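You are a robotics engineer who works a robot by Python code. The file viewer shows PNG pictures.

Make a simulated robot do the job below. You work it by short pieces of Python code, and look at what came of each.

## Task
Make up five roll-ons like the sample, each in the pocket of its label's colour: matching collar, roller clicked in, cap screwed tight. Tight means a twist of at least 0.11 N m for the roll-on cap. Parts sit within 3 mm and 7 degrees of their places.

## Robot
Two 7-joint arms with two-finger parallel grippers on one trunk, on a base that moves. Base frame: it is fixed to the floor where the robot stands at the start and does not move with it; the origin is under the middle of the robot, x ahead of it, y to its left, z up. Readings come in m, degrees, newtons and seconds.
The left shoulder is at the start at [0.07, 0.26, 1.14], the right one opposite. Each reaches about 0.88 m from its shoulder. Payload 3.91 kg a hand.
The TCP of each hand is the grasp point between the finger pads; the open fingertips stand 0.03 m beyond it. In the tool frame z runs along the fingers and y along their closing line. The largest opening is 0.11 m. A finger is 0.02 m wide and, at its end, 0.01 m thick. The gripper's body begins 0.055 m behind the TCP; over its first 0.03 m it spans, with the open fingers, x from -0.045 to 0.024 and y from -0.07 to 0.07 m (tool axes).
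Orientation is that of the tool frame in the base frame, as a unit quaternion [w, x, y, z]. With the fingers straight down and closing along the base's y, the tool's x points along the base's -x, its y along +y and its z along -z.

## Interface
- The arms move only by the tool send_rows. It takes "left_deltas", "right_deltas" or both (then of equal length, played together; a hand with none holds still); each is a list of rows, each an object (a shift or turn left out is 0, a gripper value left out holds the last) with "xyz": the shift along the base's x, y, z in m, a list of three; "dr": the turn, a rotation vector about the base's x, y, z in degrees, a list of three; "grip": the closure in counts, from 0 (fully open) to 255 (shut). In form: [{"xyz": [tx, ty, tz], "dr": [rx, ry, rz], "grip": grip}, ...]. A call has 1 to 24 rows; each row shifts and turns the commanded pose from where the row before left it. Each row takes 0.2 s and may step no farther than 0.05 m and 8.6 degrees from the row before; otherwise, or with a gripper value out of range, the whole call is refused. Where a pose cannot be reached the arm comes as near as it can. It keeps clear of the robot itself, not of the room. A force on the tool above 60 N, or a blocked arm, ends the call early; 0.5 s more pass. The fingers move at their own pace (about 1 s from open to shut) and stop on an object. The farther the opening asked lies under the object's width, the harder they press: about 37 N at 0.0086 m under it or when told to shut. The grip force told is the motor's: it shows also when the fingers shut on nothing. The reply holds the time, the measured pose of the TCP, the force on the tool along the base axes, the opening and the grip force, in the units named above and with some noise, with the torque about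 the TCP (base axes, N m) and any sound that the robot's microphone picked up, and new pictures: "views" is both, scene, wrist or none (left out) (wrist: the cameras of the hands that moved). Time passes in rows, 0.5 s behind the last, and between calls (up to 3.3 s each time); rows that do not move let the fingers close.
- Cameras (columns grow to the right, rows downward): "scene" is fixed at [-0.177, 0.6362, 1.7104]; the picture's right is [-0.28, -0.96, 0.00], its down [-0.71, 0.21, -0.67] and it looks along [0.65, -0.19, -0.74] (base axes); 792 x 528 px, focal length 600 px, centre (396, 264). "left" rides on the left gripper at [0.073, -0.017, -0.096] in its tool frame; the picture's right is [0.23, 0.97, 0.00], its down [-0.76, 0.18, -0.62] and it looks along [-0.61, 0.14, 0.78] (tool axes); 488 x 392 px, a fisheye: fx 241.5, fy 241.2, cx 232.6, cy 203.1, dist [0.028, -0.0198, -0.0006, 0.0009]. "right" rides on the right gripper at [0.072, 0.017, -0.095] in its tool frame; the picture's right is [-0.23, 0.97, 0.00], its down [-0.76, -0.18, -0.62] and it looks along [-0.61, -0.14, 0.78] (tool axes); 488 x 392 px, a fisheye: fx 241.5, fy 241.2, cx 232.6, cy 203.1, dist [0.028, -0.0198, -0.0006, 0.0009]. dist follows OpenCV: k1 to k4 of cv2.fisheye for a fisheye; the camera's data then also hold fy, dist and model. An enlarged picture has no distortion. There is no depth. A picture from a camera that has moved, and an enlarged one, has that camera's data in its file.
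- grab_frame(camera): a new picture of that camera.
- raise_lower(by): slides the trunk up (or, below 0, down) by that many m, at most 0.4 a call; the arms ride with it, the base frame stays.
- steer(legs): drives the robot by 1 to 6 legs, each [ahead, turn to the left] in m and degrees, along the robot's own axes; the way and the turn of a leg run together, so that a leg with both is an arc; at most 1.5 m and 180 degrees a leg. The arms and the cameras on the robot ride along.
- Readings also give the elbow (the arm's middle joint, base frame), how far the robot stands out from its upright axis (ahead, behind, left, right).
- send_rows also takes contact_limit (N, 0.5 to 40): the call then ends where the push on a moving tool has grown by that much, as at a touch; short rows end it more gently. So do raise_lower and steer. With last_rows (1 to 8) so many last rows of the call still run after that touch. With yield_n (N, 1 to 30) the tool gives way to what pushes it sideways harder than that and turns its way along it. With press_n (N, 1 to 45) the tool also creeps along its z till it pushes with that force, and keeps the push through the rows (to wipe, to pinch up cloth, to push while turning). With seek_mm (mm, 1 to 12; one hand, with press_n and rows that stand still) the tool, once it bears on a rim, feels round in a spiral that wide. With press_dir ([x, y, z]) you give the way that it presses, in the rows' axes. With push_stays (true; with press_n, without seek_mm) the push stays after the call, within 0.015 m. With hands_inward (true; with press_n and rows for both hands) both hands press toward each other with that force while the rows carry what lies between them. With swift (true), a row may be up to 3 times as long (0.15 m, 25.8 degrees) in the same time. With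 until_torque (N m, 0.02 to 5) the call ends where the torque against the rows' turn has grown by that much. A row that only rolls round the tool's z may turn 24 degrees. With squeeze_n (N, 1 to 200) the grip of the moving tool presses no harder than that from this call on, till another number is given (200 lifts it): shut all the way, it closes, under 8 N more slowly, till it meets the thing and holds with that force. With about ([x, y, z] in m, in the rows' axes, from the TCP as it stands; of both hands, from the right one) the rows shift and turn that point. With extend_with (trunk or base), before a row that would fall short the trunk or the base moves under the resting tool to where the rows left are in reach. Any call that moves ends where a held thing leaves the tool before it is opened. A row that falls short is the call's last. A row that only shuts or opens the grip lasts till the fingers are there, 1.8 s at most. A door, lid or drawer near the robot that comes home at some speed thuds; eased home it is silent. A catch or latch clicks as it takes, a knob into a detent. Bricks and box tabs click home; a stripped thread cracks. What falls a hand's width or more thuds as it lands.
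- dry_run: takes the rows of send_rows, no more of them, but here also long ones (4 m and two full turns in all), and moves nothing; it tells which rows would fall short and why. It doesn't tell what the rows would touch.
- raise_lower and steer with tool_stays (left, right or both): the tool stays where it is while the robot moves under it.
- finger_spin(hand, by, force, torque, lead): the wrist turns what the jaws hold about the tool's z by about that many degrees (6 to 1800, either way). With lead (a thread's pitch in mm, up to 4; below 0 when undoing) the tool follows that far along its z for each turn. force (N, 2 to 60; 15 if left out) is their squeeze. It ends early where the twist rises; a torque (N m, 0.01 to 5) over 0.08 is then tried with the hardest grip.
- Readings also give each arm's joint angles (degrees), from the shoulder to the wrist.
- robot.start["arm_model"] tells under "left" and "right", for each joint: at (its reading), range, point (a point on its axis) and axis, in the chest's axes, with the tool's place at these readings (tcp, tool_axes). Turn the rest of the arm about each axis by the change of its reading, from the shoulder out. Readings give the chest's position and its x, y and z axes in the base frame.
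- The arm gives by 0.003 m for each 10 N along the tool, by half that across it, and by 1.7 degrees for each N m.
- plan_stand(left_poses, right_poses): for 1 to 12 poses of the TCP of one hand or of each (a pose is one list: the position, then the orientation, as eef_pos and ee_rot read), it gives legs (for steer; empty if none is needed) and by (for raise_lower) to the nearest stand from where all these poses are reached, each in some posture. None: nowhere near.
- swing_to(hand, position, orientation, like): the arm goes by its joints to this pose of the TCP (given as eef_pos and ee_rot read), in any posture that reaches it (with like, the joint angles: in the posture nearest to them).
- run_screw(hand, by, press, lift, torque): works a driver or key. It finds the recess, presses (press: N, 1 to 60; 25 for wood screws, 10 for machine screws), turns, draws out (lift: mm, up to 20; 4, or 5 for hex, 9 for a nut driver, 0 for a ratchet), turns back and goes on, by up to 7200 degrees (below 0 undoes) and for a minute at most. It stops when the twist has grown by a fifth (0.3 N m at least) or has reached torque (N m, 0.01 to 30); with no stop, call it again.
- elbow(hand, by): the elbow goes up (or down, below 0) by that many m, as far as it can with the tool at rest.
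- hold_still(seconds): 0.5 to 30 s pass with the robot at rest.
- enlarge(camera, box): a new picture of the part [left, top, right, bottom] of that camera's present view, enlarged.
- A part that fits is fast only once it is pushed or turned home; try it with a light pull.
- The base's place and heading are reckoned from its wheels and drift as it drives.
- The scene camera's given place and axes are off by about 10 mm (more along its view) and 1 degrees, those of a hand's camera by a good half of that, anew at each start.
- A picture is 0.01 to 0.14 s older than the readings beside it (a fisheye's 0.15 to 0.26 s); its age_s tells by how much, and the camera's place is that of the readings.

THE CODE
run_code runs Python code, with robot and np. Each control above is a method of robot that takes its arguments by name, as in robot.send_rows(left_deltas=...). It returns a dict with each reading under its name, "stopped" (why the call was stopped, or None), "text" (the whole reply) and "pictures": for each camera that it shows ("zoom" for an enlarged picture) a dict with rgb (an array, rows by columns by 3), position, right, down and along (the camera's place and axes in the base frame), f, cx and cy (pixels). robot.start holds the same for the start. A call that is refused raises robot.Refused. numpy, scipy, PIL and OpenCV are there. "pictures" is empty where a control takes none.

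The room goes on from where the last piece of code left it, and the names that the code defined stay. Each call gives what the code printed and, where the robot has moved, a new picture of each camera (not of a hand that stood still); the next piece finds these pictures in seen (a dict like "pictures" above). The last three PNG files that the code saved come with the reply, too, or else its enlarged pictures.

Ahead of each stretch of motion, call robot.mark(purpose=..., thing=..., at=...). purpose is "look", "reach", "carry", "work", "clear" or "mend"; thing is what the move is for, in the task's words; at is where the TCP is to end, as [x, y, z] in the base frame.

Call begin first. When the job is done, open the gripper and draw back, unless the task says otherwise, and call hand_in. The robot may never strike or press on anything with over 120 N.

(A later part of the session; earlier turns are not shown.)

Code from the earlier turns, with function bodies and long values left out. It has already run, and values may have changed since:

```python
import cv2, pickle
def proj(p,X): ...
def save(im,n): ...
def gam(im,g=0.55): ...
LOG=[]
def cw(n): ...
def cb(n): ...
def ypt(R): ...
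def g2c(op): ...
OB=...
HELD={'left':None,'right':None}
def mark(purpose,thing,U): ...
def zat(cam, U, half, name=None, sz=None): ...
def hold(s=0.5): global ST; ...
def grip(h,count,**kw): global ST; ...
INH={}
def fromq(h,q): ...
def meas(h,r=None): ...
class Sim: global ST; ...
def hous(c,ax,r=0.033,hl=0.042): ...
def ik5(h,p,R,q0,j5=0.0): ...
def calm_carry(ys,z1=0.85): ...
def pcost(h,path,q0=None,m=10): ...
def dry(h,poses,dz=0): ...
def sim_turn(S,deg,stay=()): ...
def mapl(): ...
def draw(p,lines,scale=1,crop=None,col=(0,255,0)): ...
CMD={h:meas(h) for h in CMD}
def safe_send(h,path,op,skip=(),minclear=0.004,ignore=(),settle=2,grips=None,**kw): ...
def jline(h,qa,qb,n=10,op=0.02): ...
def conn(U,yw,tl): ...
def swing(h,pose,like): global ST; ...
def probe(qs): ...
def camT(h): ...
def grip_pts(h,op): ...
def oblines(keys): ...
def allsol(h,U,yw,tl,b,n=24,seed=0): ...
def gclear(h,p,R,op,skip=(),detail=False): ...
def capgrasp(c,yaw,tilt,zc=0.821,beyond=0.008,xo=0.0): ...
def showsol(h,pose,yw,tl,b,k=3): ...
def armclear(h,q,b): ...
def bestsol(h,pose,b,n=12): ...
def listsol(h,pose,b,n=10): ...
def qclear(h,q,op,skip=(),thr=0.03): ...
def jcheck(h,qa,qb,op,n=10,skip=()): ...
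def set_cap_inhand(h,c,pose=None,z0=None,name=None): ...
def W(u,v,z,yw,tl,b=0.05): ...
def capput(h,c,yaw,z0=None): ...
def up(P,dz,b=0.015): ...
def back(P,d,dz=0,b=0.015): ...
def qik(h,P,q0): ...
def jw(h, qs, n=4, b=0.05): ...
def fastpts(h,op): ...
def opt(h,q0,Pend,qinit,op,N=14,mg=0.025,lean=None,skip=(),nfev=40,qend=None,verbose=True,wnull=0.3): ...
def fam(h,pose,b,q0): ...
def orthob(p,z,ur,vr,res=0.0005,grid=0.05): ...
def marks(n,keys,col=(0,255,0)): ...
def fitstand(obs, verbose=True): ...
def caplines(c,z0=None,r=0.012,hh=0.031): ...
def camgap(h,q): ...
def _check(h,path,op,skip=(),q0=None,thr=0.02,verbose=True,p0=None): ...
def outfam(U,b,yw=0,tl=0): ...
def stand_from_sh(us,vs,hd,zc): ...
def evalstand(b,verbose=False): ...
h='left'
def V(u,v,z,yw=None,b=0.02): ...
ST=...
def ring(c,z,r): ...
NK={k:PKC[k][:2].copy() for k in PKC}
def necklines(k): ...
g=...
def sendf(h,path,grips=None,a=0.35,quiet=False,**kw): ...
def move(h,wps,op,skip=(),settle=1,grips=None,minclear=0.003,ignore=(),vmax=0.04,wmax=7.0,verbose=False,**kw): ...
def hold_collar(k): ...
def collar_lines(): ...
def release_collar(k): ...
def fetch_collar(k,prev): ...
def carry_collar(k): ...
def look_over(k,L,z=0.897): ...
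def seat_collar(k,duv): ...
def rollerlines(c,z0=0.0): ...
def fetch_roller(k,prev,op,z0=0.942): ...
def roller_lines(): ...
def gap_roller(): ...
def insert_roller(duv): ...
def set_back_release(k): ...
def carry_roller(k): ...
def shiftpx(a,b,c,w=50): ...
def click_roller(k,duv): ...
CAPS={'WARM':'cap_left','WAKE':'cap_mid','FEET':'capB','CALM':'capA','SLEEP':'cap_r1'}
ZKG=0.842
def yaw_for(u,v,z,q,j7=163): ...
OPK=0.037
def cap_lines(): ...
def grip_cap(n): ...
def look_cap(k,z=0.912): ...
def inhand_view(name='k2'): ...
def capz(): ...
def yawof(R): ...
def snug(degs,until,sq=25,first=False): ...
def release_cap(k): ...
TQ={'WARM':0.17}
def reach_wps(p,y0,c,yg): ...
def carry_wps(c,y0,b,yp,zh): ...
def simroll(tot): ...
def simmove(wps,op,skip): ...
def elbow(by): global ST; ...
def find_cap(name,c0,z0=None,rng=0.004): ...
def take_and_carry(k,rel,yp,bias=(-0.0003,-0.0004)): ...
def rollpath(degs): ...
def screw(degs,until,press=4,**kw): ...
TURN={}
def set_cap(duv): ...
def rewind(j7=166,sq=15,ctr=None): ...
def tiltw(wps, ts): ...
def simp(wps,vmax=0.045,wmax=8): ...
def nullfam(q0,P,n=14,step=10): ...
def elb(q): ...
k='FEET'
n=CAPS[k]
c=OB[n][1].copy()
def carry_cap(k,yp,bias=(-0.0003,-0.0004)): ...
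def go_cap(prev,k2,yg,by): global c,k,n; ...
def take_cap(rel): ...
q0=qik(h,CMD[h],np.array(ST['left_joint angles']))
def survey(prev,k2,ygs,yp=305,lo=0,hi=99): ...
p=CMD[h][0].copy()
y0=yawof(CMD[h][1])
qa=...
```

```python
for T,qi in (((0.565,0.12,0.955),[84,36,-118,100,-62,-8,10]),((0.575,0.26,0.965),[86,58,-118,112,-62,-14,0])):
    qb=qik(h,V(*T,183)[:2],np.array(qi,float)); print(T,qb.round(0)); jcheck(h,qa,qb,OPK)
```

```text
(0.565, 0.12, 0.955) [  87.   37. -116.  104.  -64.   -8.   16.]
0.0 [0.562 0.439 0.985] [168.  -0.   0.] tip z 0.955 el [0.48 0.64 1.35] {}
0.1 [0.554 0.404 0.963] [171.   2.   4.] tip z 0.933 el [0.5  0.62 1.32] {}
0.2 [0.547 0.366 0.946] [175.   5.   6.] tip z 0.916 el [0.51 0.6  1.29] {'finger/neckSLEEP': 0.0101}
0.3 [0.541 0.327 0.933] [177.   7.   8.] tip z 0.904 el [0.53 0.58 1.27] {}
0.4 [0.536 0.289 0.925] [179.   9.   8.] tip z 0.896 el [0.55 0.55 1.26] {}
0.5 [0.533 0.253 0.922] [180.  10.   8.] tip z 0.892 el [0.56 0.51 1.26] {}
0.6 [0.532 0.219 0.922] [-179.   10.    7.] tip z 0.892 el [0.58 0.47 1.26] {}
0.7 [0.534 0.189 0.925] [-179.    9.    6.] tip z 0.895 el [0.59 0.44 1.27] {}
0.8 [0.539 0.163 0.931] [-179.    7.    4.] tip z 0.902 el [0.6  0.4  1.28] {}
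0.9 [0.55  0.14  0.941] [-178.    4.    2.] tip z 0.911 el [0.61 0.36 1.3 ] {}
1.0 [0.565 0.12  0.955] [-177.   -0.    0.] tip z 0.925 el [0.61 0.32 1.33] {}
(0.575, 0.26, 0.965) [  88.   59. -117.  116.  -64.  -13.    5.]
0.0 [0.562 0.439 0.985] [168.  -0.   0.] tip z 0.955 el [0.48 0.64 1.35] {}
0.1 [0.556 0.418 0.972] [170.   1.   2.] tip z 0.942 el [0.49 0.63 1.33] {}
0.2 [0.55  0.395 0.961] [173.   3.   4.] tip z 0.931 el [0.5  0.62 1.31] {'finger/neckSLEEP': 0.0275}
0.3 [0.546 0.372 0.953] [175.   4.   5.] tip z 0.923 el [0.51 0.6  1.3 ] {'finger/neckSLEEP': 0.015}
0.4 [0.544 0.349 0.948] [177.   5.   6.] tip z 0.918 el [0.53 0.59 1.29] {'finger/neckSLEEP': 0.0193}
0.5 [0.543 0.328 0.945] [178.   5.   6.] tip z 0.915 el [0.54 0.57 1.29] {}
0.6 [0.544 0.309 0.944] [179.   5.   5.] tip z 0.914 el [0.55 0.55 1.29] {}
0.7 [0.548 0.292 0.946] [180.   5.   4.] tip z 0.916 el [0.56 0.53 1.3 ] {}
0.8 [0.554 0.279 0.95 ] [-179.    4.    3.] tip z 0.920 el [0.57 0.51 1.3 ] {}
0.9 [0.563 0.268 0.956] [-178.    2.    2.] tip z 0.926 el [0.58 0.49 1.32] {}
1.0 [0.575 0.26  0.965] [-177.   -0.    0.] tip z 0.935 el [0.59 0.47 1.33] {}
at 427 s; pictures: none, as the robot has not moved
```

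```python
for T in ((0.60,0.36,0.93),(0.59,0.33,0.92),(0.585,0.38,0.94)):
    with Sim() as S:
        simmove([V(p[0],p[1],0.968,y0+1,0.012),V(p[0]+0.055,p[1]-0.03,0.965,y0+4,0.04),V(*T,y0+8)],OPK,('neckCALM','ringCALM','inCALM'))
        q1=np.array(ST['left_joint angles']); P1=CMD[h]
        for q in nullfam(q1,P1,n=9,step=12):
            if q[0]>=q1[0]-13:
                with Sim() as S2:
                    ST['left_joint angles']=q.tolist(); w2=[V(0.555,0.14,0.93,180,0.05),V(c[0]-0.002,c[1]+0.02,0.90,184,0.03),V(c[0],c[1],0.873,185)]
                    path,Q,mg=simp(w2); print('      ',q.round(0),'dz %.3f'%(elb(q)-elb(q1))[2],'mg %.0f'%mg,Q[-1].round(0))
```

```text
rows 7 end [ 36.  72. -55. 108. -78. -19. -31.] min margin 6 [ 36.  72. -55. 108. -78. -19. -31.] {}
       [ 29.  70. -46. 108. -81. -21. -32.] dz -0.014 mg 1 [ 66.  14. -88.  62. -75. -19.  -2.]
       [ 36.  72. -55. 108. -78. -19. -31.] dz 0.000 mg 1 [ 66.  14. -88.  62. -75. -19.  -2.]
       [ 42.  73. -64. 109. -74. -18. -31.] dz 0.012 mg 1 [ 66.  14. -88.  62. -75. -19.  -2.]
       [ 49.  74. -73. 109. -71. -17. -30.] dz 0.024 mg 1 [ 66.  14. -88.  62. -75. -19.  -2.]
       [ 56.  74. -83. 109. -68. -16. -29.] dz 0.034 mg 1 [ 66.  14. -88.  62. -75. -19.  -2.]
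       [ 63.  74. -92. 109. -66. -16. -29.] dz 0.044 mg 5 [ 68.  14. -93.  63. -72. -15.   0.]
       [  70.   74. -101.  110.  -63.  -15.  -28.] dz 0.054 mg 10 [  71.   14. -100.   64.  -69.  -11.    3.]
       [  77.   74. -110.  110.  -60.  -14.  -27.] dz 0.064 mg 15 [  74.   13. -106.   66.  -65.   -7.    6.]
       [  84.   73. -119.  110.  -57.  -13.  -26.] dz 0.075 mg 20 [  76.   12. -113.   67.  -61.   -3.   10.]
       [  91.   71. -129.  111.  -54.  -12.  -25.] dz 0.086 mg 19 [  79.   11. -119.   68.  -57.    0.   13.]
       [  97.   69. -138.  111.  -50.  -11.  -24.] dz 0.099 mg 10 [  81.   10. -124.   69.  -53.    3.   16.]
   rows 7 end [ 37.  67. -56. 108. -80. -22. -27.] min margin 4 [ 37.  67. -56. 108. -80. -22. -27.] {}
       [ 37.  67. -56. 108. -80. -22. -27.] dz 0.000 mg 1 [ 66.  14. -88.  62. -75. -19.  -2.]
       [ 43.  69. -65. 109. -76. -21. -26.] dz 0.014 mg 1 [ 66.  14. -88.  62. -75. -19.  -2.]
       [ 50.  69. -74. 109. -73. -20. -26.] dz 0.028 mg 1 [ 66.  14. -88.  62. -75. -19.  -2.]
       [ 56.  70. -83. 110. -70. -19. -25.] dz 0.040 mg 1 [ 66.  14. -88.  62. -75. -19.  -2.]
       [ 63.  70. -93. 110. -66. -18. -24.] dz 0.052 mg 6 [ 68.  14. -94.  63. -72. -14.   0.]
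       [  70.   70. -102.  110.  -63.  -17.  -23.] dz 0.064 mg 11 [  71.   14. -101.   65.  -69.  -10.    4.]
       [  77.   69. -111.  111.  -59.  -16.  -22.] dz 0.076 mg 16 [  74.   13. -107.   66.  -65.   -6.    7.]
       [  83.   68. -120.  111.  -56.  -15.  -21.] dz 0.089 mg 21 [  76.   12. -113.   67.  -61.   -3.   10.]
       [  89.   66. -130.  111.  -52.  -14.  -20.] dz 0.103 mg 18 [  79.   11. -119.   69.  -57.    1.   13.]
       [  95.   64. -139.  111.  -47.  -13.  -19.] dz 0.117 mg 9 [  81.   10. -125.   70.  -52.    4.   17.]
   rows 6 end [ 33.  76. -55. 113. -75. -18. -30.] min margin 9 [ 33.  76. -55. 113. -75. -18. -30.] {}
       [ 27.  75. -46. 113. -78. -19. -31.] dz -0.012 mg 1 [ 66.  14. -88.  62. -75. -19.  -2.]
       [ 33.  76. -55. 113. -75. -18. -30.] dz 0.000 mg 1 [ 66.  14. -88.  62. -75. -19.  -2.]
       [ 40.  77. -64. 113. -72. -18. -30.] dz 0.010 mg 1 [ 66.  14. -88.  62. -75. -19.  -2.]
       [ 48.  78. -73. 113. -70. -17. -29.] dz 0.019 mg 1 [ 66.  14. -88.  62. -75. -19.  -2.]
       [ 55.  78. -82. 114. -68. -17. -29.] dz 0.027 mg 1 [ 66.  14. -88.  62. -75. -19.  -2.]
       [ 63.  78. -92. 114. -66. -16. -28.] dz 0.035 mg 5 [ 68.  14. -93.  63. -72. -15.   0.]
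       [  70.   78. -101.  114.  -63.  -16.  -28.] dz 0.043 mg 10 [  71.   14. -100.   64.  -69.  -11.    3.]
       [  77.   78. -110.  114.  -61.  -15.  -27.] dz 0.051 mg 15 [  73.   13. -106.   66.  -65.   -7.    6.]
       [  85.   77. -119.  114.  -59.  -15.  -27.] dz 0.060 mg 20 [  76.   12. -112.   67.  -61.   -3.   10.]
       [  92.   76. -128.  114.  -56.  -14.  -26.] dz 0.069 mg 19 [  78.   11. -118.   68.  -58.    0.   13.]
       [  98.   74. -137.  115.  -52.  -13.  -26.] dz 0.080 mg 10 [  81.   10. -124.   69.  -54.    3.   16.]
at 427 s; pictures: none, as the robot has not moved
```

```python
mark('reach','cap for SLEEP',np.r_[c,ZKG])
r=move(h,[V(p[0],p[1],0.968,y0+1,0.012),V(p[0]+0.055,p[1]-0.03,0.965,y0+4,0.04),V(0.588,0.39,0.94,y0+8)],OPK,skip=('neckCALM','ringCALM','inCALM'),settle=0,vmax=0.045,wmax=8,minclear=0.008)
if r and not r['stopped']:
    elbow(0.06)
    w2=[V(0.558,0.14,0.93,180,0.05),V(c[0]-0.002,c[1]+0.02,0.90,184,0.03),V(c[0],c[1],0.873,185)]
    path,Q,mg=simp(w2); print('margin',mg,Q[-1].round(0))
    if mg>10:
        r=move(h,w2,OPK,skip=(n,),settle=3,vmax=0.045,wmax=8,minclear=0.008)
        if r and not r['stopped']: zat('left',np.r_[c,0.818],40,'k1'); rel=find_cap('k1',c)
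```

```text
rows 6 margin 11 near {}
t 428.7 stopped: None ["left joints allow a turn about the tool's z of: [140.0, -200.0]", 'stops so far: 1']
left U [0.5876 0.3899 0.94  ] [171.61   0.01  -0.04] meas-tgt mm [-1.1 -0.4 -0.1] F [0.2 1.  0.1] T [-0.05  0.01  0.02] open 0.0367 q [ 32.  78. -54. 112. -74. -18. -32.] cz 1.3551
elbow [  86.   78. -120.  114.  -58.  -14.  -28.] [0.542 0.58  1.333] None [-0.4 -0.8  0.1]
margin 20.608587734721745 [  76.   12. -113.   67.  -61.   -3.   10.]
rows 12 margin 21 near {}
t 433.6 stopped: None ["left joints allow a turn about the tool's z of: [200.0, -180.0]", 'stops so far: 1']
left U [ 0.5541 -0.0293  0.8727] [-175.03   -0.1    -0.04] meas-tgt mm [ 0.7  0.3 -0.8] F [ 1.1 -0.7 -0.1] T [-0.01  0.01 -0.01] open 0.0367 q [  76.   12. -114.   67.  -61.   -3.   10.] cz 1.357
cap at [ 0.5566 -0.0302] rel. to hand mm [ 2.06 -1.11] score 97
at 434 s; pictures: scene, left, o3.png
```

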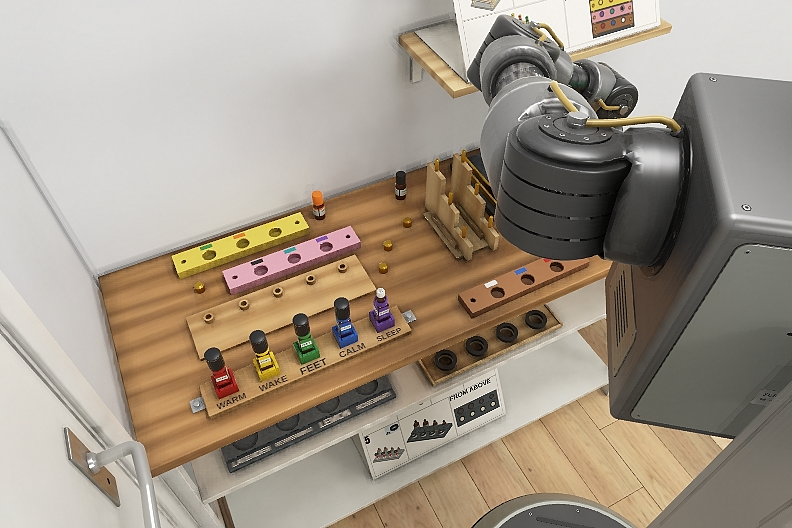

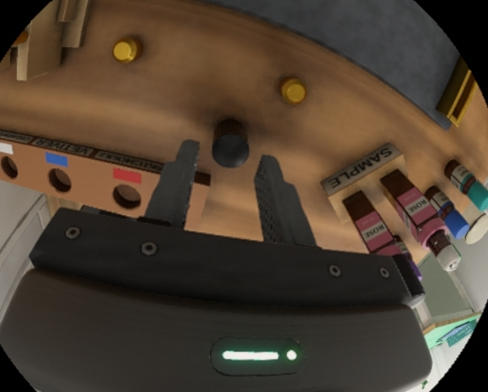

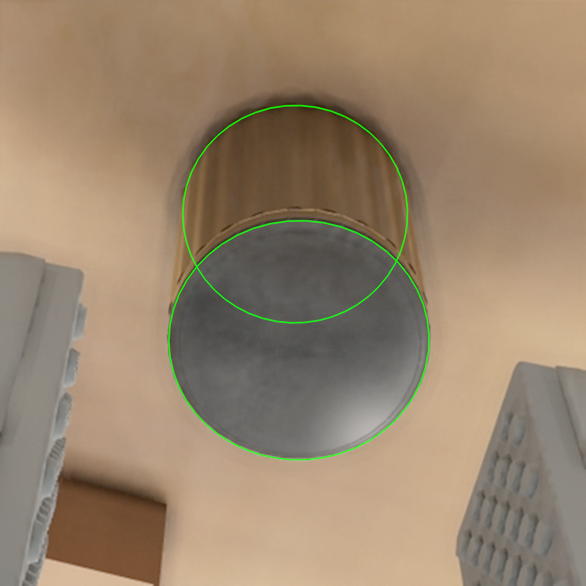

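```python
ps=zat('left',np.r_[0.555,-0.155,0.86],85,'smp'); save(gam(ps['rgb'],0.7),'o3.png')
if take_cap(rel): print(carry_cap(k,-55,bias=(-0.0006,-0.0003)))
```

```text
rows 4 margin 20 near {'finger/table': 0.0122}
t 434.7 stopped: None ["left joints allow a turn about the tool's z of: [200.0, -360.0]", 'stops so far: 1']
left U [ 0.5558 -0.0299  0.8418] [-175.09   -0.08   -0.03] meas-tgt mm [-0.8  1.4 -0.5] F [0.3 0.9 0.4] T [ 0.    0.01 -0.02] open 0.0367 q [  73.   10. -115.   61.  -58.   -2.    7.] cz 1.357
open 0.0236 gf 17.7 F [-0.3 -0.3  0. ] ["left joints allow a turn about the tool's z of: [200.0, -360.0]", 'stops so far: 1']
left rows 18 ik err 0.0002 joint margin 12 7 [  78.   44. -103.  108.  -72.  -15.   68.] end q [  71.   83. -106.  127.  -63.  -22.  112.] max dq [3. 5. 3. 8. 4. 3. 9.] elbow [0.514 0.607 1.325] 
  near: {'held/table': (0.0196, 0)}
  with lag: {'finger/table': (0.0137, 0.0), 'held/table': (0.0019, 0.0)}
rows 18 margin 12 near {'held/table': 0.0019, 'finger/table': 0.0137}
t 440.3 stopped: None ["left joints allow a turn about the tool's z of: [280.0, -60.0]", 'stops so far: 1']
left U [0.5221 0.3975 0.9523] [-55.05   0.03   0.03] meas-tgt mm [ 0.4 -0.7  0.1] F [0.4 0.  0.5] T [ 0.03 -0.01  0.02] open 0.0237 q [  68.   83. -103.  127.  -63.  -22.  112.] cz 1.3579
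px per mm tool x,y [[3.3, -12.7], [14.9, 2.8]]
h2 px per mm u,v,z [[8.7, 8.6], [9.5, -8.0], [0.1, 6.0]]
h3 px per mm u,v,z [[-6.5, -10.4], [-13.3, 5.3], [-0.3, -9.2]]
True
at 440 s; pictures: scene, left, o3.png, o2.png, o1.png
```

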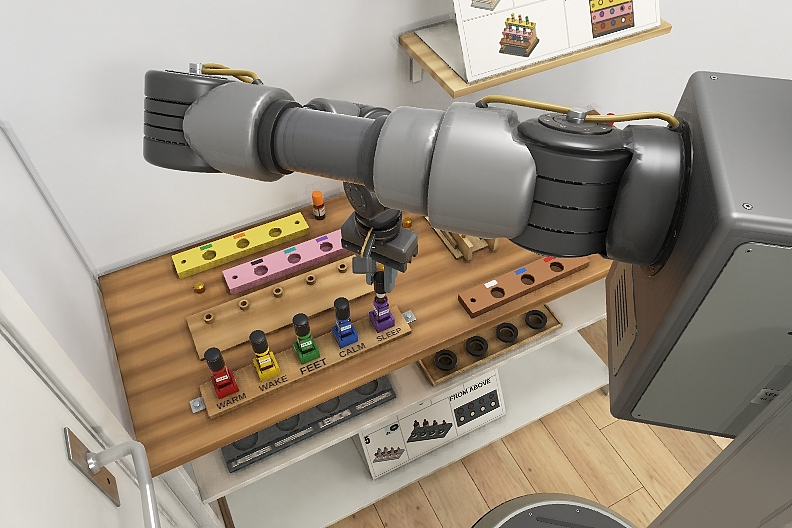

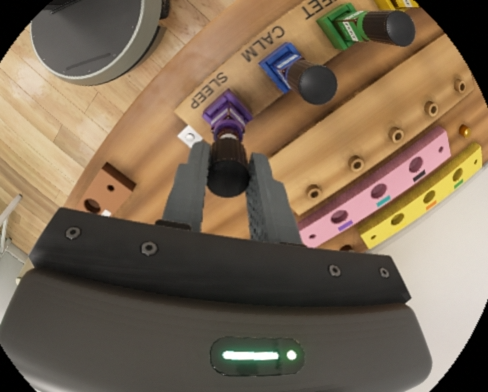

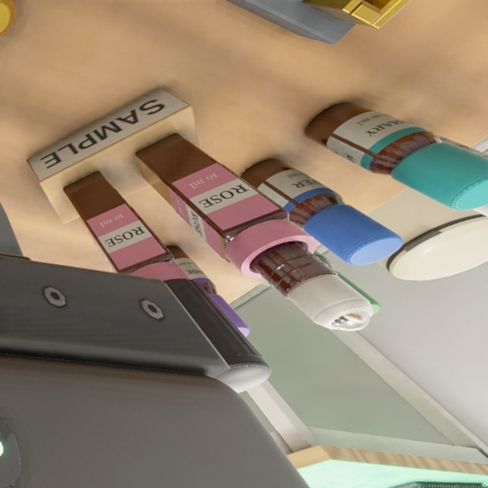

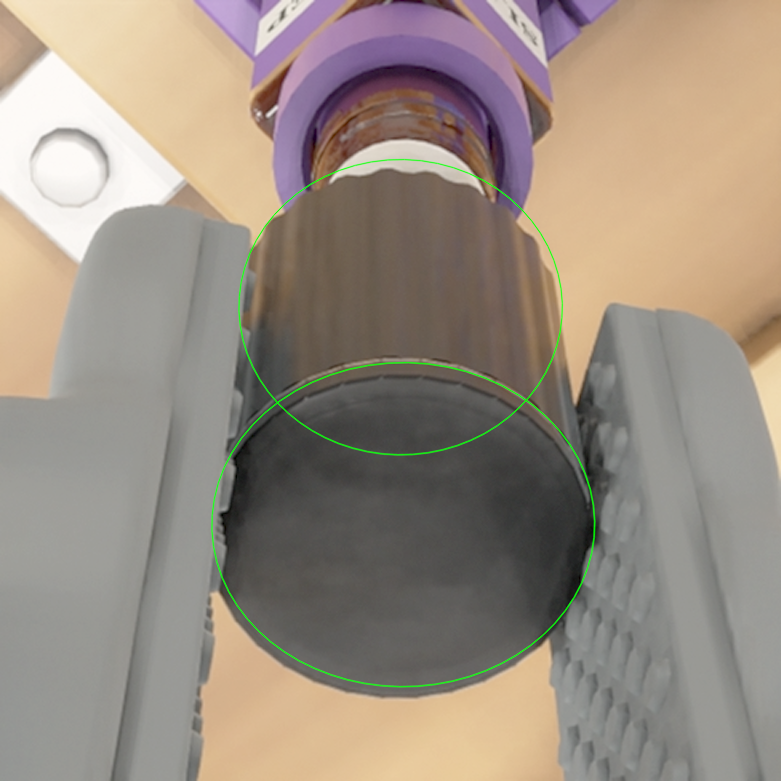

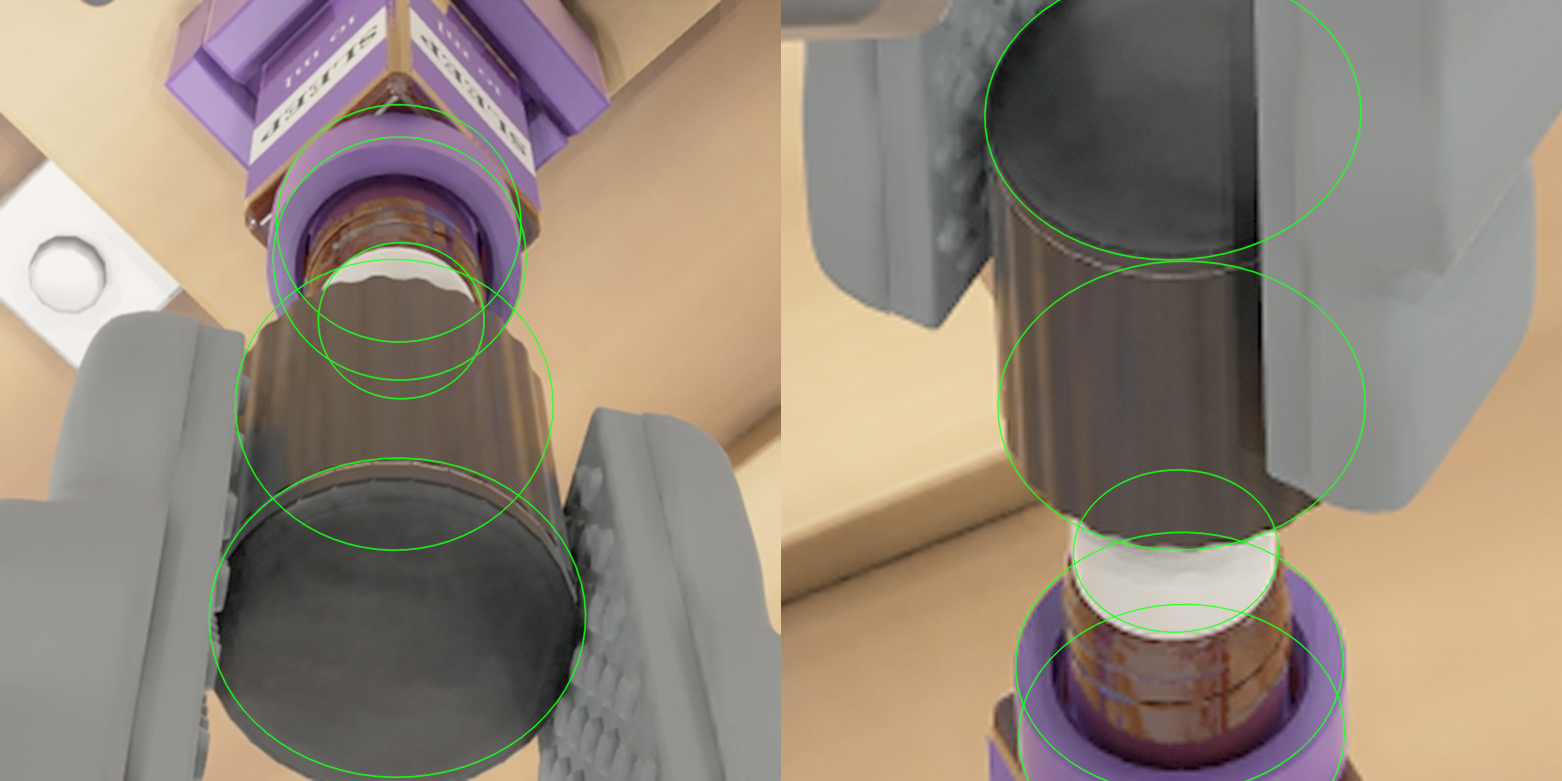

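```python
INH[h]=(np.r_[-0.0008,0,INH[h][0][2]],0.0)
ok=set_cap((-0.0004,0.001)); print(ok); look_cap(k,0.90)
if ok and 0.8875<capz()<0.8895:
    mark('work','cap on '+k,np.r_[NK[k],0.923])
    r=screw([4]+[8.4]*23,0.08,squeeze_n=20)
```

```text
t 443.2 stopped: stopped in row 12 (left hand): the force on the tool changed by as much as was asked; the commanded pose now lies on the row's line, as far along as the tool got ["left joints allow a turn about the tool's z of: [280.0, -60.0]", 'stops so far: 1', "stopped in row 12 (left hand): the force on the tool changed by as much as was asked; the commanded pose now lies on the row's line, as far along as the tool got"]
left U [0.5217 0.3981 0.9301] [-55.08   0.04   0.05] meas-tgt mm [-0.  -1.1  4.8] F [-0.5 -0.  -0.1] T [-0.03  0.04  0.02] open 0.0237 q [  65.   82. -104.  124.  -58.  -24.  109.] cz 1.3579
cap bottom 0.8883
True
h2 px per mm u,v,z [[9.3, 9.0], [10.2, -8.3], [0.2, 6.8]]
h3 px per mm u,v,z [[-6.4, -10.3], [-13.2, 5.3], [-0.3, -9.0]]
t 448.6 stopped: None ["left joints allow a turn about the tool's z of: [80.0, -260.0]", 'stops so far: 1']
J7 109.1 -> -88.6 turned 197 total 197 cap bottom 0.8872 dxy [ 0.4 -0.2] F [-0.5 -0.4  3.5] T [-0.05, 0.02, 0.02] open 0.0237 gf 17.4 q [ 59.  82. -97. 124. -59. -24. -89.]
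at 449 s; pictures: scene, left, o1.png
```

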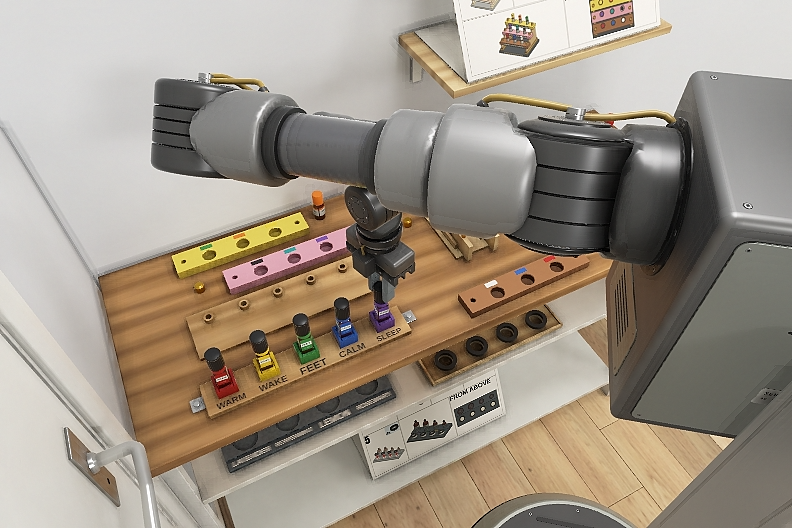

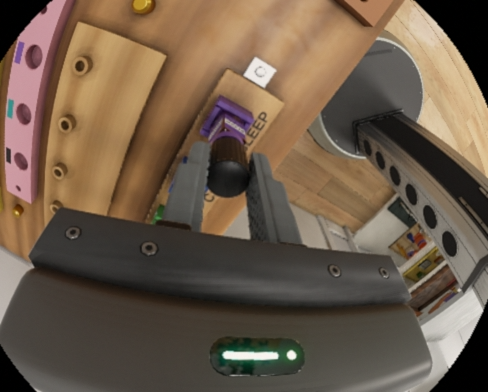

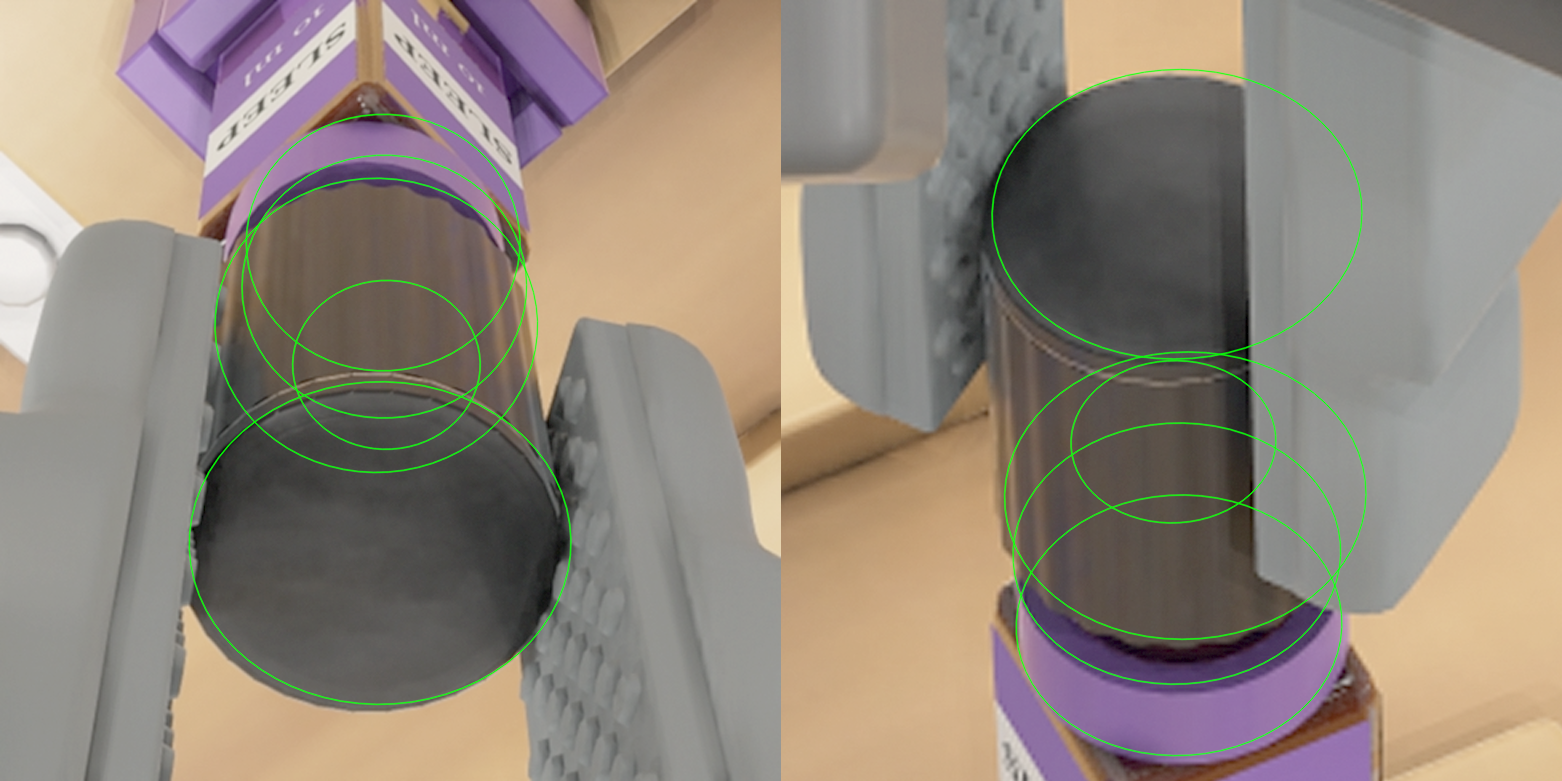

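```python
p,R=CMD[h]; ce=(p+R@np.r_[INH[h][0][:2],0])[:2]; ctr=0.6*ce+0.4*NK[k]; print(ce,ctr)
r=rewind(166,15,ctr)
if r: r=screw([8]+[14]*23,0.08)
```

```text
[0.5222 0.3974] [0.5224 0.3977]
rewind 255 rows 13 sim [ 56.  82. -94. 124. -60. -24. 166.] {}
open 0.0326 gf 0.0 F [ 1.3  0.5 -0.1] ["left joints allow a turn about the tool's z of: [80.0, -260.0]", 'stops so far: 1']
t 452.4 stopped: None ["left joints allow a turn about the tool's z of: [330.0, 0.0]", 'stops so far: 1']
left U [0.5225 0.3977 0.9286] [ 2.4  -0.01  0.05] meas-tgt mm [ 0.7  0.3 -2.2] F [-0.2 -0.5  0.7] T [-0.02 -0.01 -0.01] open 0.0326 q [ 54.  81. -92. 123. -60. -24. 167.] cz 1.3612
open 0.0245 gf 12.5 F [-0.1 -0.7 -0.2] ["left joints allow a turn about the tool's z of: [330.0, 0.0]", 'stops so far: 1']
t 458.6 stopped: None ["left joints allow a turn about the tool's z of: [0.0, -330.0]", 'stops so far: 1']
J7 166.0 -> -165.0 turned 330 total 528 cap bottom 0.8827 dxy [-0.9 -0.2] F [ 0.9 -0.2  2.9] T [0.06, 0.01, 0.02] open 0.0243 gf 13.0 q [  47.   81.  -85.  123.  -60.  -25. -165.]
at 459 s; pictures: scene, left
```

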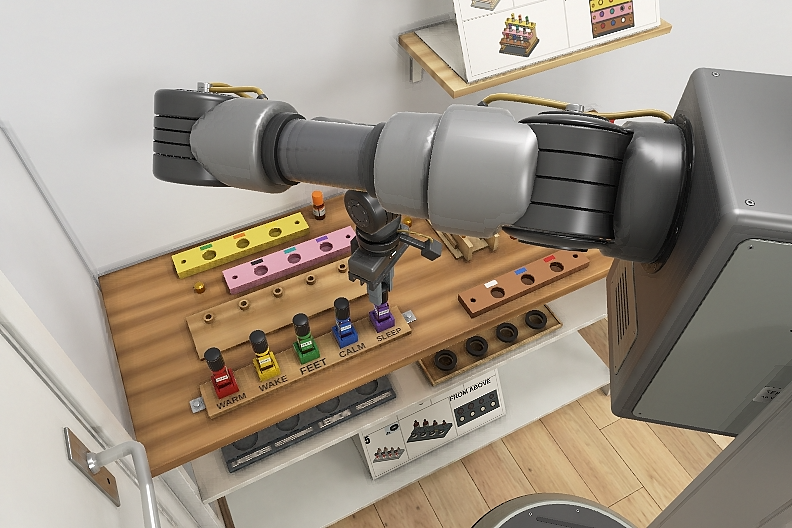

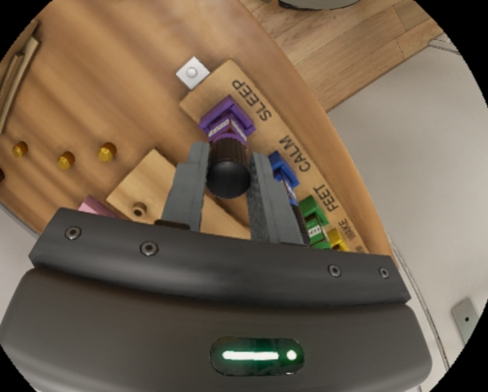

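```python
r=rewind(90,20)
if r: r=screw([8]+[12]*7+[8]*16,0.09)
if r and r['stopped'] and 695<TURN[k]<722:
    d=2.0; r=snug([0]+[d]*6+[0,0,0],0.24,sq=25,first=True); TURN[k]+=6*d
    print([l for l in r['text'].split('\n') if 'left_torque' in l or 'sound' in l],r['left_joint angles']); print([hold(0.5)['left_torque'][2] for i in range(2)])
```

```text
rewind 255 rows 13 sim [ 44.  81. -81. 123. -61. -25.  90.] {}
open 0.0331 gf 0.0 F [-0.   1.  -0.4] ["left joints allow a turn about the tool's z of: [0.0, -330.0]", 'stops so far: 1']
t 462.5 stopped: None ["left joints allow a turn about the tool's z of: [260.0, -80.0]", 'stops so far: 1']
left U [0.5221 0.3976 0.924 ] [-72.42  -0.01   0.02] meas-tgt mm [-0.7 -0.6 -2.1] F [ 0.6  0.8 -0.7] T [0.01 0.03 0.01] open 0.0331 q [ 45.  81. -82. 124. -61. -25.  91.] cz 1.3552
open 0.0238 gf 17.4 F [-1.3  0.1  0.8] ["left joints allow a turn about the tool's z of: [260.0, -80.0]", 'stops so far: 1']
t 468.0 stopped: stopped in row 21 (left hand): the torque grew by the amount asked; the commanded pose is now the measured one ["left joints allow a turn about the tool's z of: [80.0, -260.0]", 'stops so far: 1', 'stopped in row 21 (left hand): the torque grew by the amount asked; the commanded pose is now the measured one']
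J7 91.1 -> -90.1 turned 181 total 708 cap bottom 0.8778 dxy [0.  0.1] F [ 0.6 -0.   0.9] T [-0.01, 0.0, -0.01] open 0.0237 gf 17.5 q [ 41.  81. -78. 123. -62. -24. -90.]
t 470.9 stopped: None ["left joints allow a turn about the tool's z of: [70.0, -270.0]", 'stops so far: 1']
J7 -90.1 -> -101.7 yaw 107.02 -> 95.47 cap bottom 0.8778 F [ 0.1 -0.1 -0.3] T [0.01, 0.01, 0.17] open 0.0237 gf 21.8
['left_torque: [0.01, 0.01, 0.17]'] [41.3, 81.1, -77.7, 122.9, -61.9, -24.4, -101.7]
[0.22, 0.17]
at 472 s; pictures: scene, left
```

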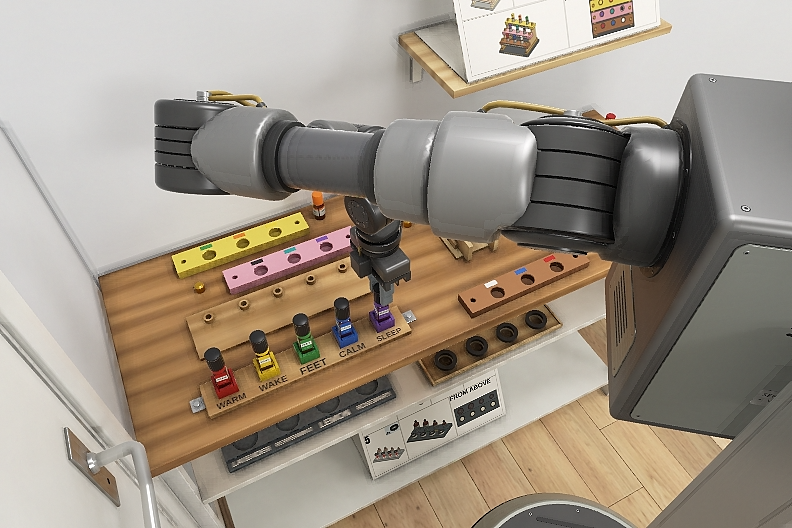

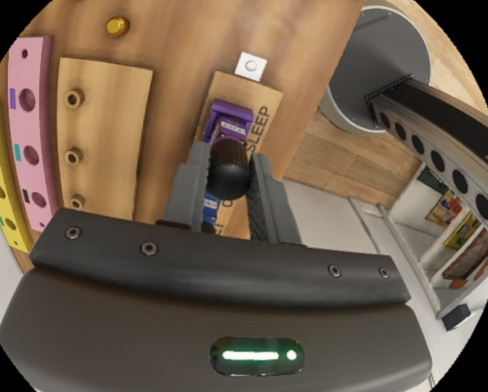

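```python
TQ['SLEEP']=0.19
for L in LOG:
    if 255<L.get('t',0)<300 and 'left_torque' in L: print(L['t'],L['left_torque'],L['left_opening'],L['left_joint angles'][6],(L['stopped'] or '')[:60])
p=CMD[h][0].copy(); y0=yawof(CMD[h][1])
for T,t in (((0.55,0.45,1.03),(0,0)),((0.56,0.47,1.03),(0,-10)),((0.56,0.48,1.04),(-10,-10))):
    with Sim() as S:
        H0=HELD[h]; HELD[h]=None
        simmove(tiltw([V(p[0],p[1],0.975,y0+1,0.012),V(*T,y0+45)],[(0,0),t]),0.06,('neckSLEEP','ringSLEEP','inSLEEP')); HELD[h]=H0
```

```text
256.0 [-0.01, 0.01, 0.03] 0.0374 149.7 
259.7 [-0.01, -0.01, -0.01] 0.0241 162.1 
262.6 [-0.02, 0.0, 0.0] 0.0241 162.7 stopped in row 12 (left hand): the force on the tool changed
267.8 [0.03, 0.02, 0.02] 0.0241 -133.4 
272.0 [-0.03, 0.0, 0.01] 0.0329 166.2 
278.5 [0.01, 0.02, 0.01] 0.0241 -154.1 
281.9 [0.01, 0.0, -0.01] 0.0327 60.5 
285.4 [-0.06, -0.05, 0.0] 0.0244 -7.2 stopped in row 11 (left hand): the torque grew by the amount
287.9 [0.01, 0.03, 0.14] 0.024 -12.7 
288.8 [0.0, 0.02, 0.17] 0.024 -16.5 
292.8 [0.0, -0.01, 0.05] 0.0369 86.5 
294.4 [-0.02, 0.01, 0.02] 0.0369 96.4 
295.7 [0.0, -0.04, 0.0] 0.0369 94.3 
299.9 [-0.01, 0.0, 0.01] 0.0238 101.5 
   rows 9 end [ 51.  96. -70. 128. -73.  -9. -60.] min margin 11 [ 51.  96. -70. 128. -73.  -9. -60.] {}
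   rows 9 end [ 48. 104. -76. 123. -54.  -0. -74.] min margin 13 [ 47.  85. -74. 130. -71. -20. -95.] {}
   rows 9 end [ 50. 101. -72. 115. -65.  12. -77.] min margin 13 [ 47.  85. -74. 130. -71. -20. -94.] {}
at 472 s; pictures: none, as the robot has not moved
```

```python
HELD[h]=None; OB['neckSLEEP']=('c',NK['SLEEP'].copy(),0.0125,0.914); T=(0.56,0.47,1.03)
mark('clear','cap on SLEEP',np.array(T)); grip(h,g2c(0.045))
r=move(h,tiltw([V(p[0],p[1],0.975,y0+1,0.012),V(*T,y0+45)],[(0,0),(0,-10)]),0.06,skip=('neckSLEEP','ringSLEEP','inSLEEP'),settle=2,grips={3:0},vmax=0.04,wmax=8)
ims=[]
for kk in ('WARM','WAKE','FEET','CALM','SLEEP'):
    z=zat('scene',np.r_[NK[kk],0.862],34,'f'+kk)['rgb']; H,Wd=z.shape[:2]; ims.append(z[:,Wd//2-165:Wd//2+165])
from PIL import Image
Image.fromarray(np.hstack([np.asarray(gam(i,0.75)) for i in ims])).save('o1.png')
```

```text
open 0.0448 gf 0.1 F [-0.8  0.  -0.1] ["left joints allow a turn about the tool's z of: [70.0, -270.0]", 'stops so far: 1']
rows 9 margin 14 near {}
t 475.1 stopped: None ["left joints allow a turn about the tool's z of: [90.0, -240.0]", 'stops so far: 1']
left U [0.5601 0.4699 1.0304] [139.61  -6.51   7.65] meas-tgt mm [ 0.1 -0.2  1.2] F [ 0.5  0.1 -0.3] T [0.01 0.01 0.  ] open 0.1096 q [ 49. 104. -76. 123. -55.  -0. -74.] cz 1.3556
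at 475 s; pictures: scene, left, o1.png
```

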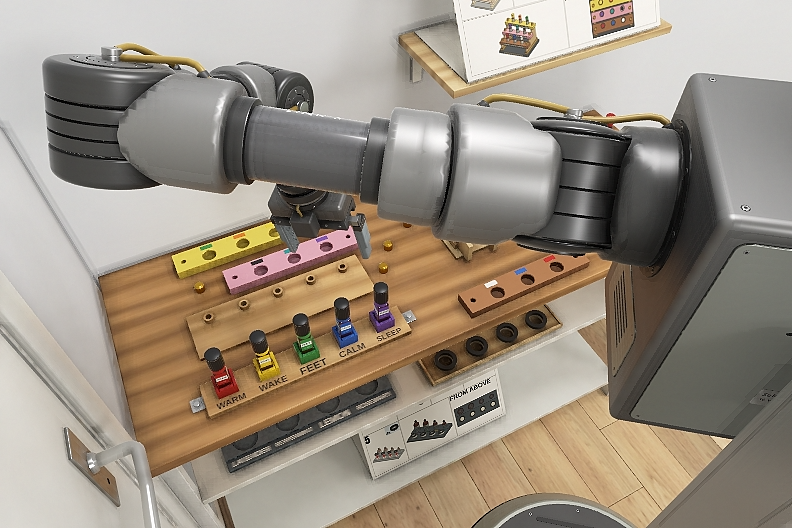

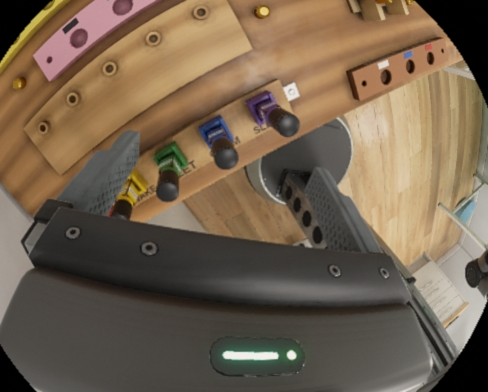

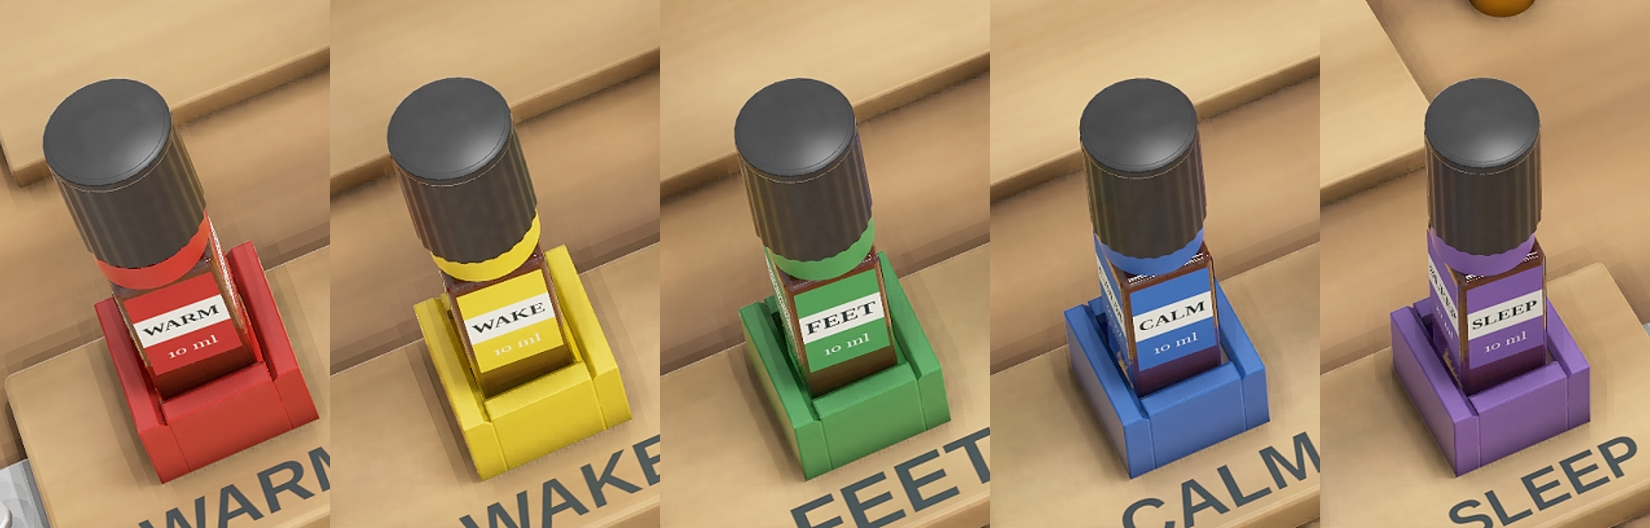

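```python
def onz(p,px,z):
    d=p['along']+p['right']*(px[0]-p['cx'])/p['f']+p['down']*(px[1]-p['cy'])/p['f']; return p['position']+d*(z-p['position'][2])/d[2]
tl=[]
for kk in ('WARM','WAKE','FEET','CALM','SLEEP'):
    p_=cb('f'+kk); im=p_['rgb'].astype(np.float32); b=NK[kk]
    # rectify onto a level plane: level edges keep their true heading there
    def rect(z,du,dv,res=0.0001):
        U,Vv=np.meshgrid(b[0]+np.arange(du[1],du[0],-res),b[1]+np.arange(dv[1],dv[0],-res),indexing='ij')
        px=proj(p_,np.c_[U.ravel(),Vv.ravel(),np.full(U.size,z)])-0.5
        return cv2.remap(im,px[:,0].reshape(U.shape).astype(np.float32),px[:,1].reshape(U.shape).astype(np.float32),cv2.INTER_LINEAR)
    def heading(I):
        g=cv2.GaussianBlur(I,(0,0),1.5); best=[]
        for a in np.arange(-12,12.01,0.25):
            M=cv2.getRotationMatrix2D((g.shape[1]/2,g.shape[0]/2),a,1); w=cv2.warpAffine(g,M,(g.shape[1],g.shape[0]),borderMode=cv2.BORDER_REPLICATE)[20:-20,15:-15]
            best.append(((np.diff(w.mean(1),axis=0)**2).sum(),a))
        return max(best)[1]
    A=rect(0.857,(-0.022,0.002),(-0.007,0.007)); B=rect(0.8332,(-0.022,-0.007),(-0.009,0.009))
    print(kk,'label heading %.1f pocket %.1f diff %.1f'%(heading(A),heading(B),heading(A)-heading(B)))
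    L=[ring(b,0.912,0.0123),ring(b,0.881,0.0123)]; o=np.asarray(gam(draw(p_,L,1.0),0.75)); tl.append(o[:,o.shape[1]//2-165:o.shape[1]//2+165])
Image.fromarray(np.hstack(tl)).save('o1.png')
g=robot.grab_frame(camera='right')['pictures']['right']['rgb']; Image.fromarray(g).save('o2.png')
print(ST['right_opening'],ST['left_opening'],[l for l in ST['text'].split('\n') if 'stops' in l])
```

```text
WARM label heading 4.0 pocket 0.0 diff 4.0
Traceback (most recent call last):
  File "code238", line 5, in <module>
    p_=cb('f'+kk); im=p_['rgb'].astype(np.float32); b=NK[kk]
  File "code36", line 10, in cb
    p=dict(cw(n)); p['position']=tob(p['position'])
                                 ~~~^^^^^^^^^^^^^^^
  File "code11", line 4, in tob
    def tob(X): return np.asarray(X)@Rz(A)
                                     ~~^^^
  File "code11", line 3, in Rz
    def Rz(a): return Rot.from_rotvec([0,0,a]).as_matrix()
                      ~~~~~~~~~~~~~~~^^^^^^^^^
ValueError: setting an array element with a sequence. The requested array has an inhomogeneous shape after 1 dimensions. The detected shape was (3,) + inhomogeneous part.
at 475 s; pictures: none, as the robot has not moved
```

```python
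w_=cw('fWARM'); A=float(np.arctan2(w_['along'][1],w_['along'][0])-np.arctan2(p_['along'][1],p_['along'][0])); print(np.degrees(A),cb('fWARM')['position'],p_['position'])
tl=[]
for kk in ('WARM','WAKE','FEET','CALM','SLEEP'):
    p_=cb('f'+kk); im=p_['rgb'].astype(np.float32); b=NK[kk]
    ia=rect(0.857,(-0.022,0.002),(-0.007,0.007)); ib=rect(0.8332,(-0.022,-0.007),(-0.009,0.009))
    print(kk,'label heading %.1f pocket %.1f diff %.1f'%(heading(ia),heading(ib),heading(ia)-heading(ib)))
    o=np.asarray(gam(draw(p_,[ring(b,0.912,0.0123),ring(b,0.881,0.0123)],1.0),0.75)); tl.append(o[:,o.shape[1]//2-165:o.shape[1]//2+165])
Image.fromarray(np.hstack(tl)).save('o1.png')
g=robot.grab_frame(camera='right')['pictures']['right']['rgb']; Image.fromarray(g).save('o2.png')
print(ST['right_opening'],ST['left_opening'],[l for l in ST['text'].split('\n') if 'stops' in l])
```

```text
10.807156144944956 [-0.0455  0.6576  1.7017] [-0.0455  0.6576  1.7017]
WARM label heading 4.0 pocket 0.0 diff 4.0
WAKE label heading 4.0 pocket 0.0 diff 4.0
FEET label heading 4.0 pocket 0.0 diff 4.0
CALM label heading 3.8 pocket 0.0 diff 3.8
SLEEP label heading 4.0 pocket 0.0 diff 4.0
0.0352 0.1096 ['stops so far: 1']
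at 475 s; pictures: o1.png, o2.png
```

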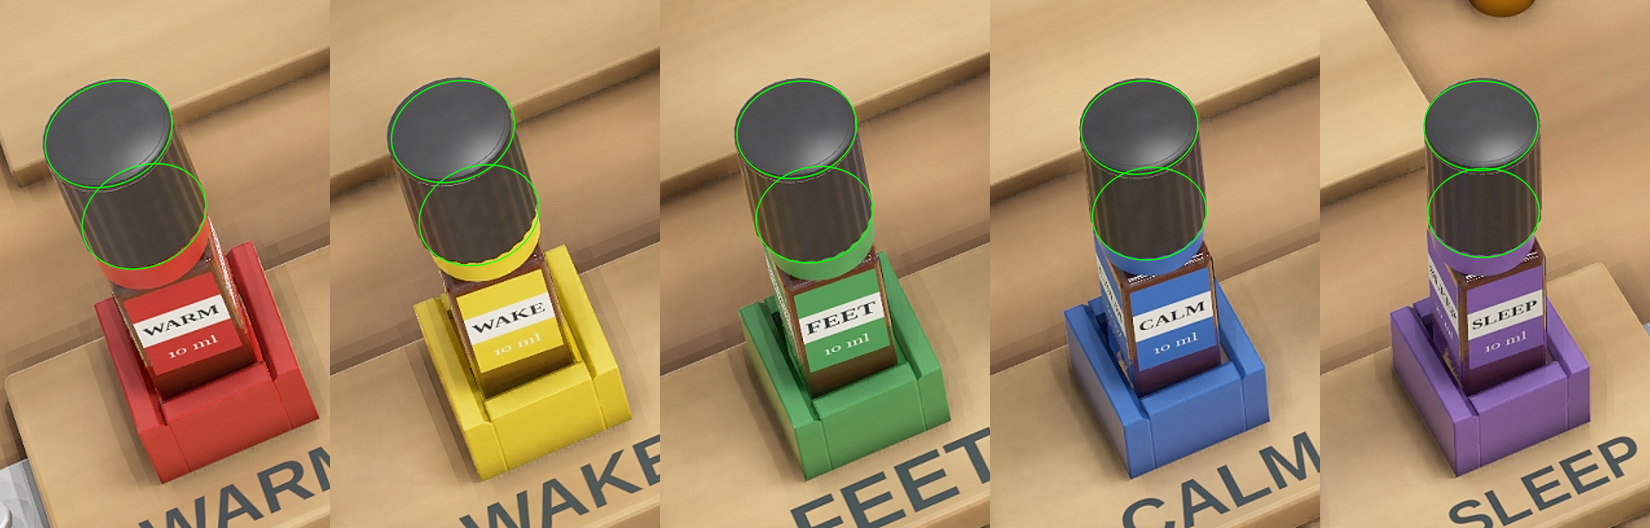

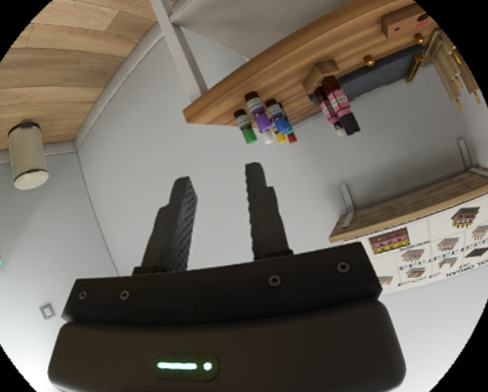

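Request:
hand_in()

```text
Handed in.
```

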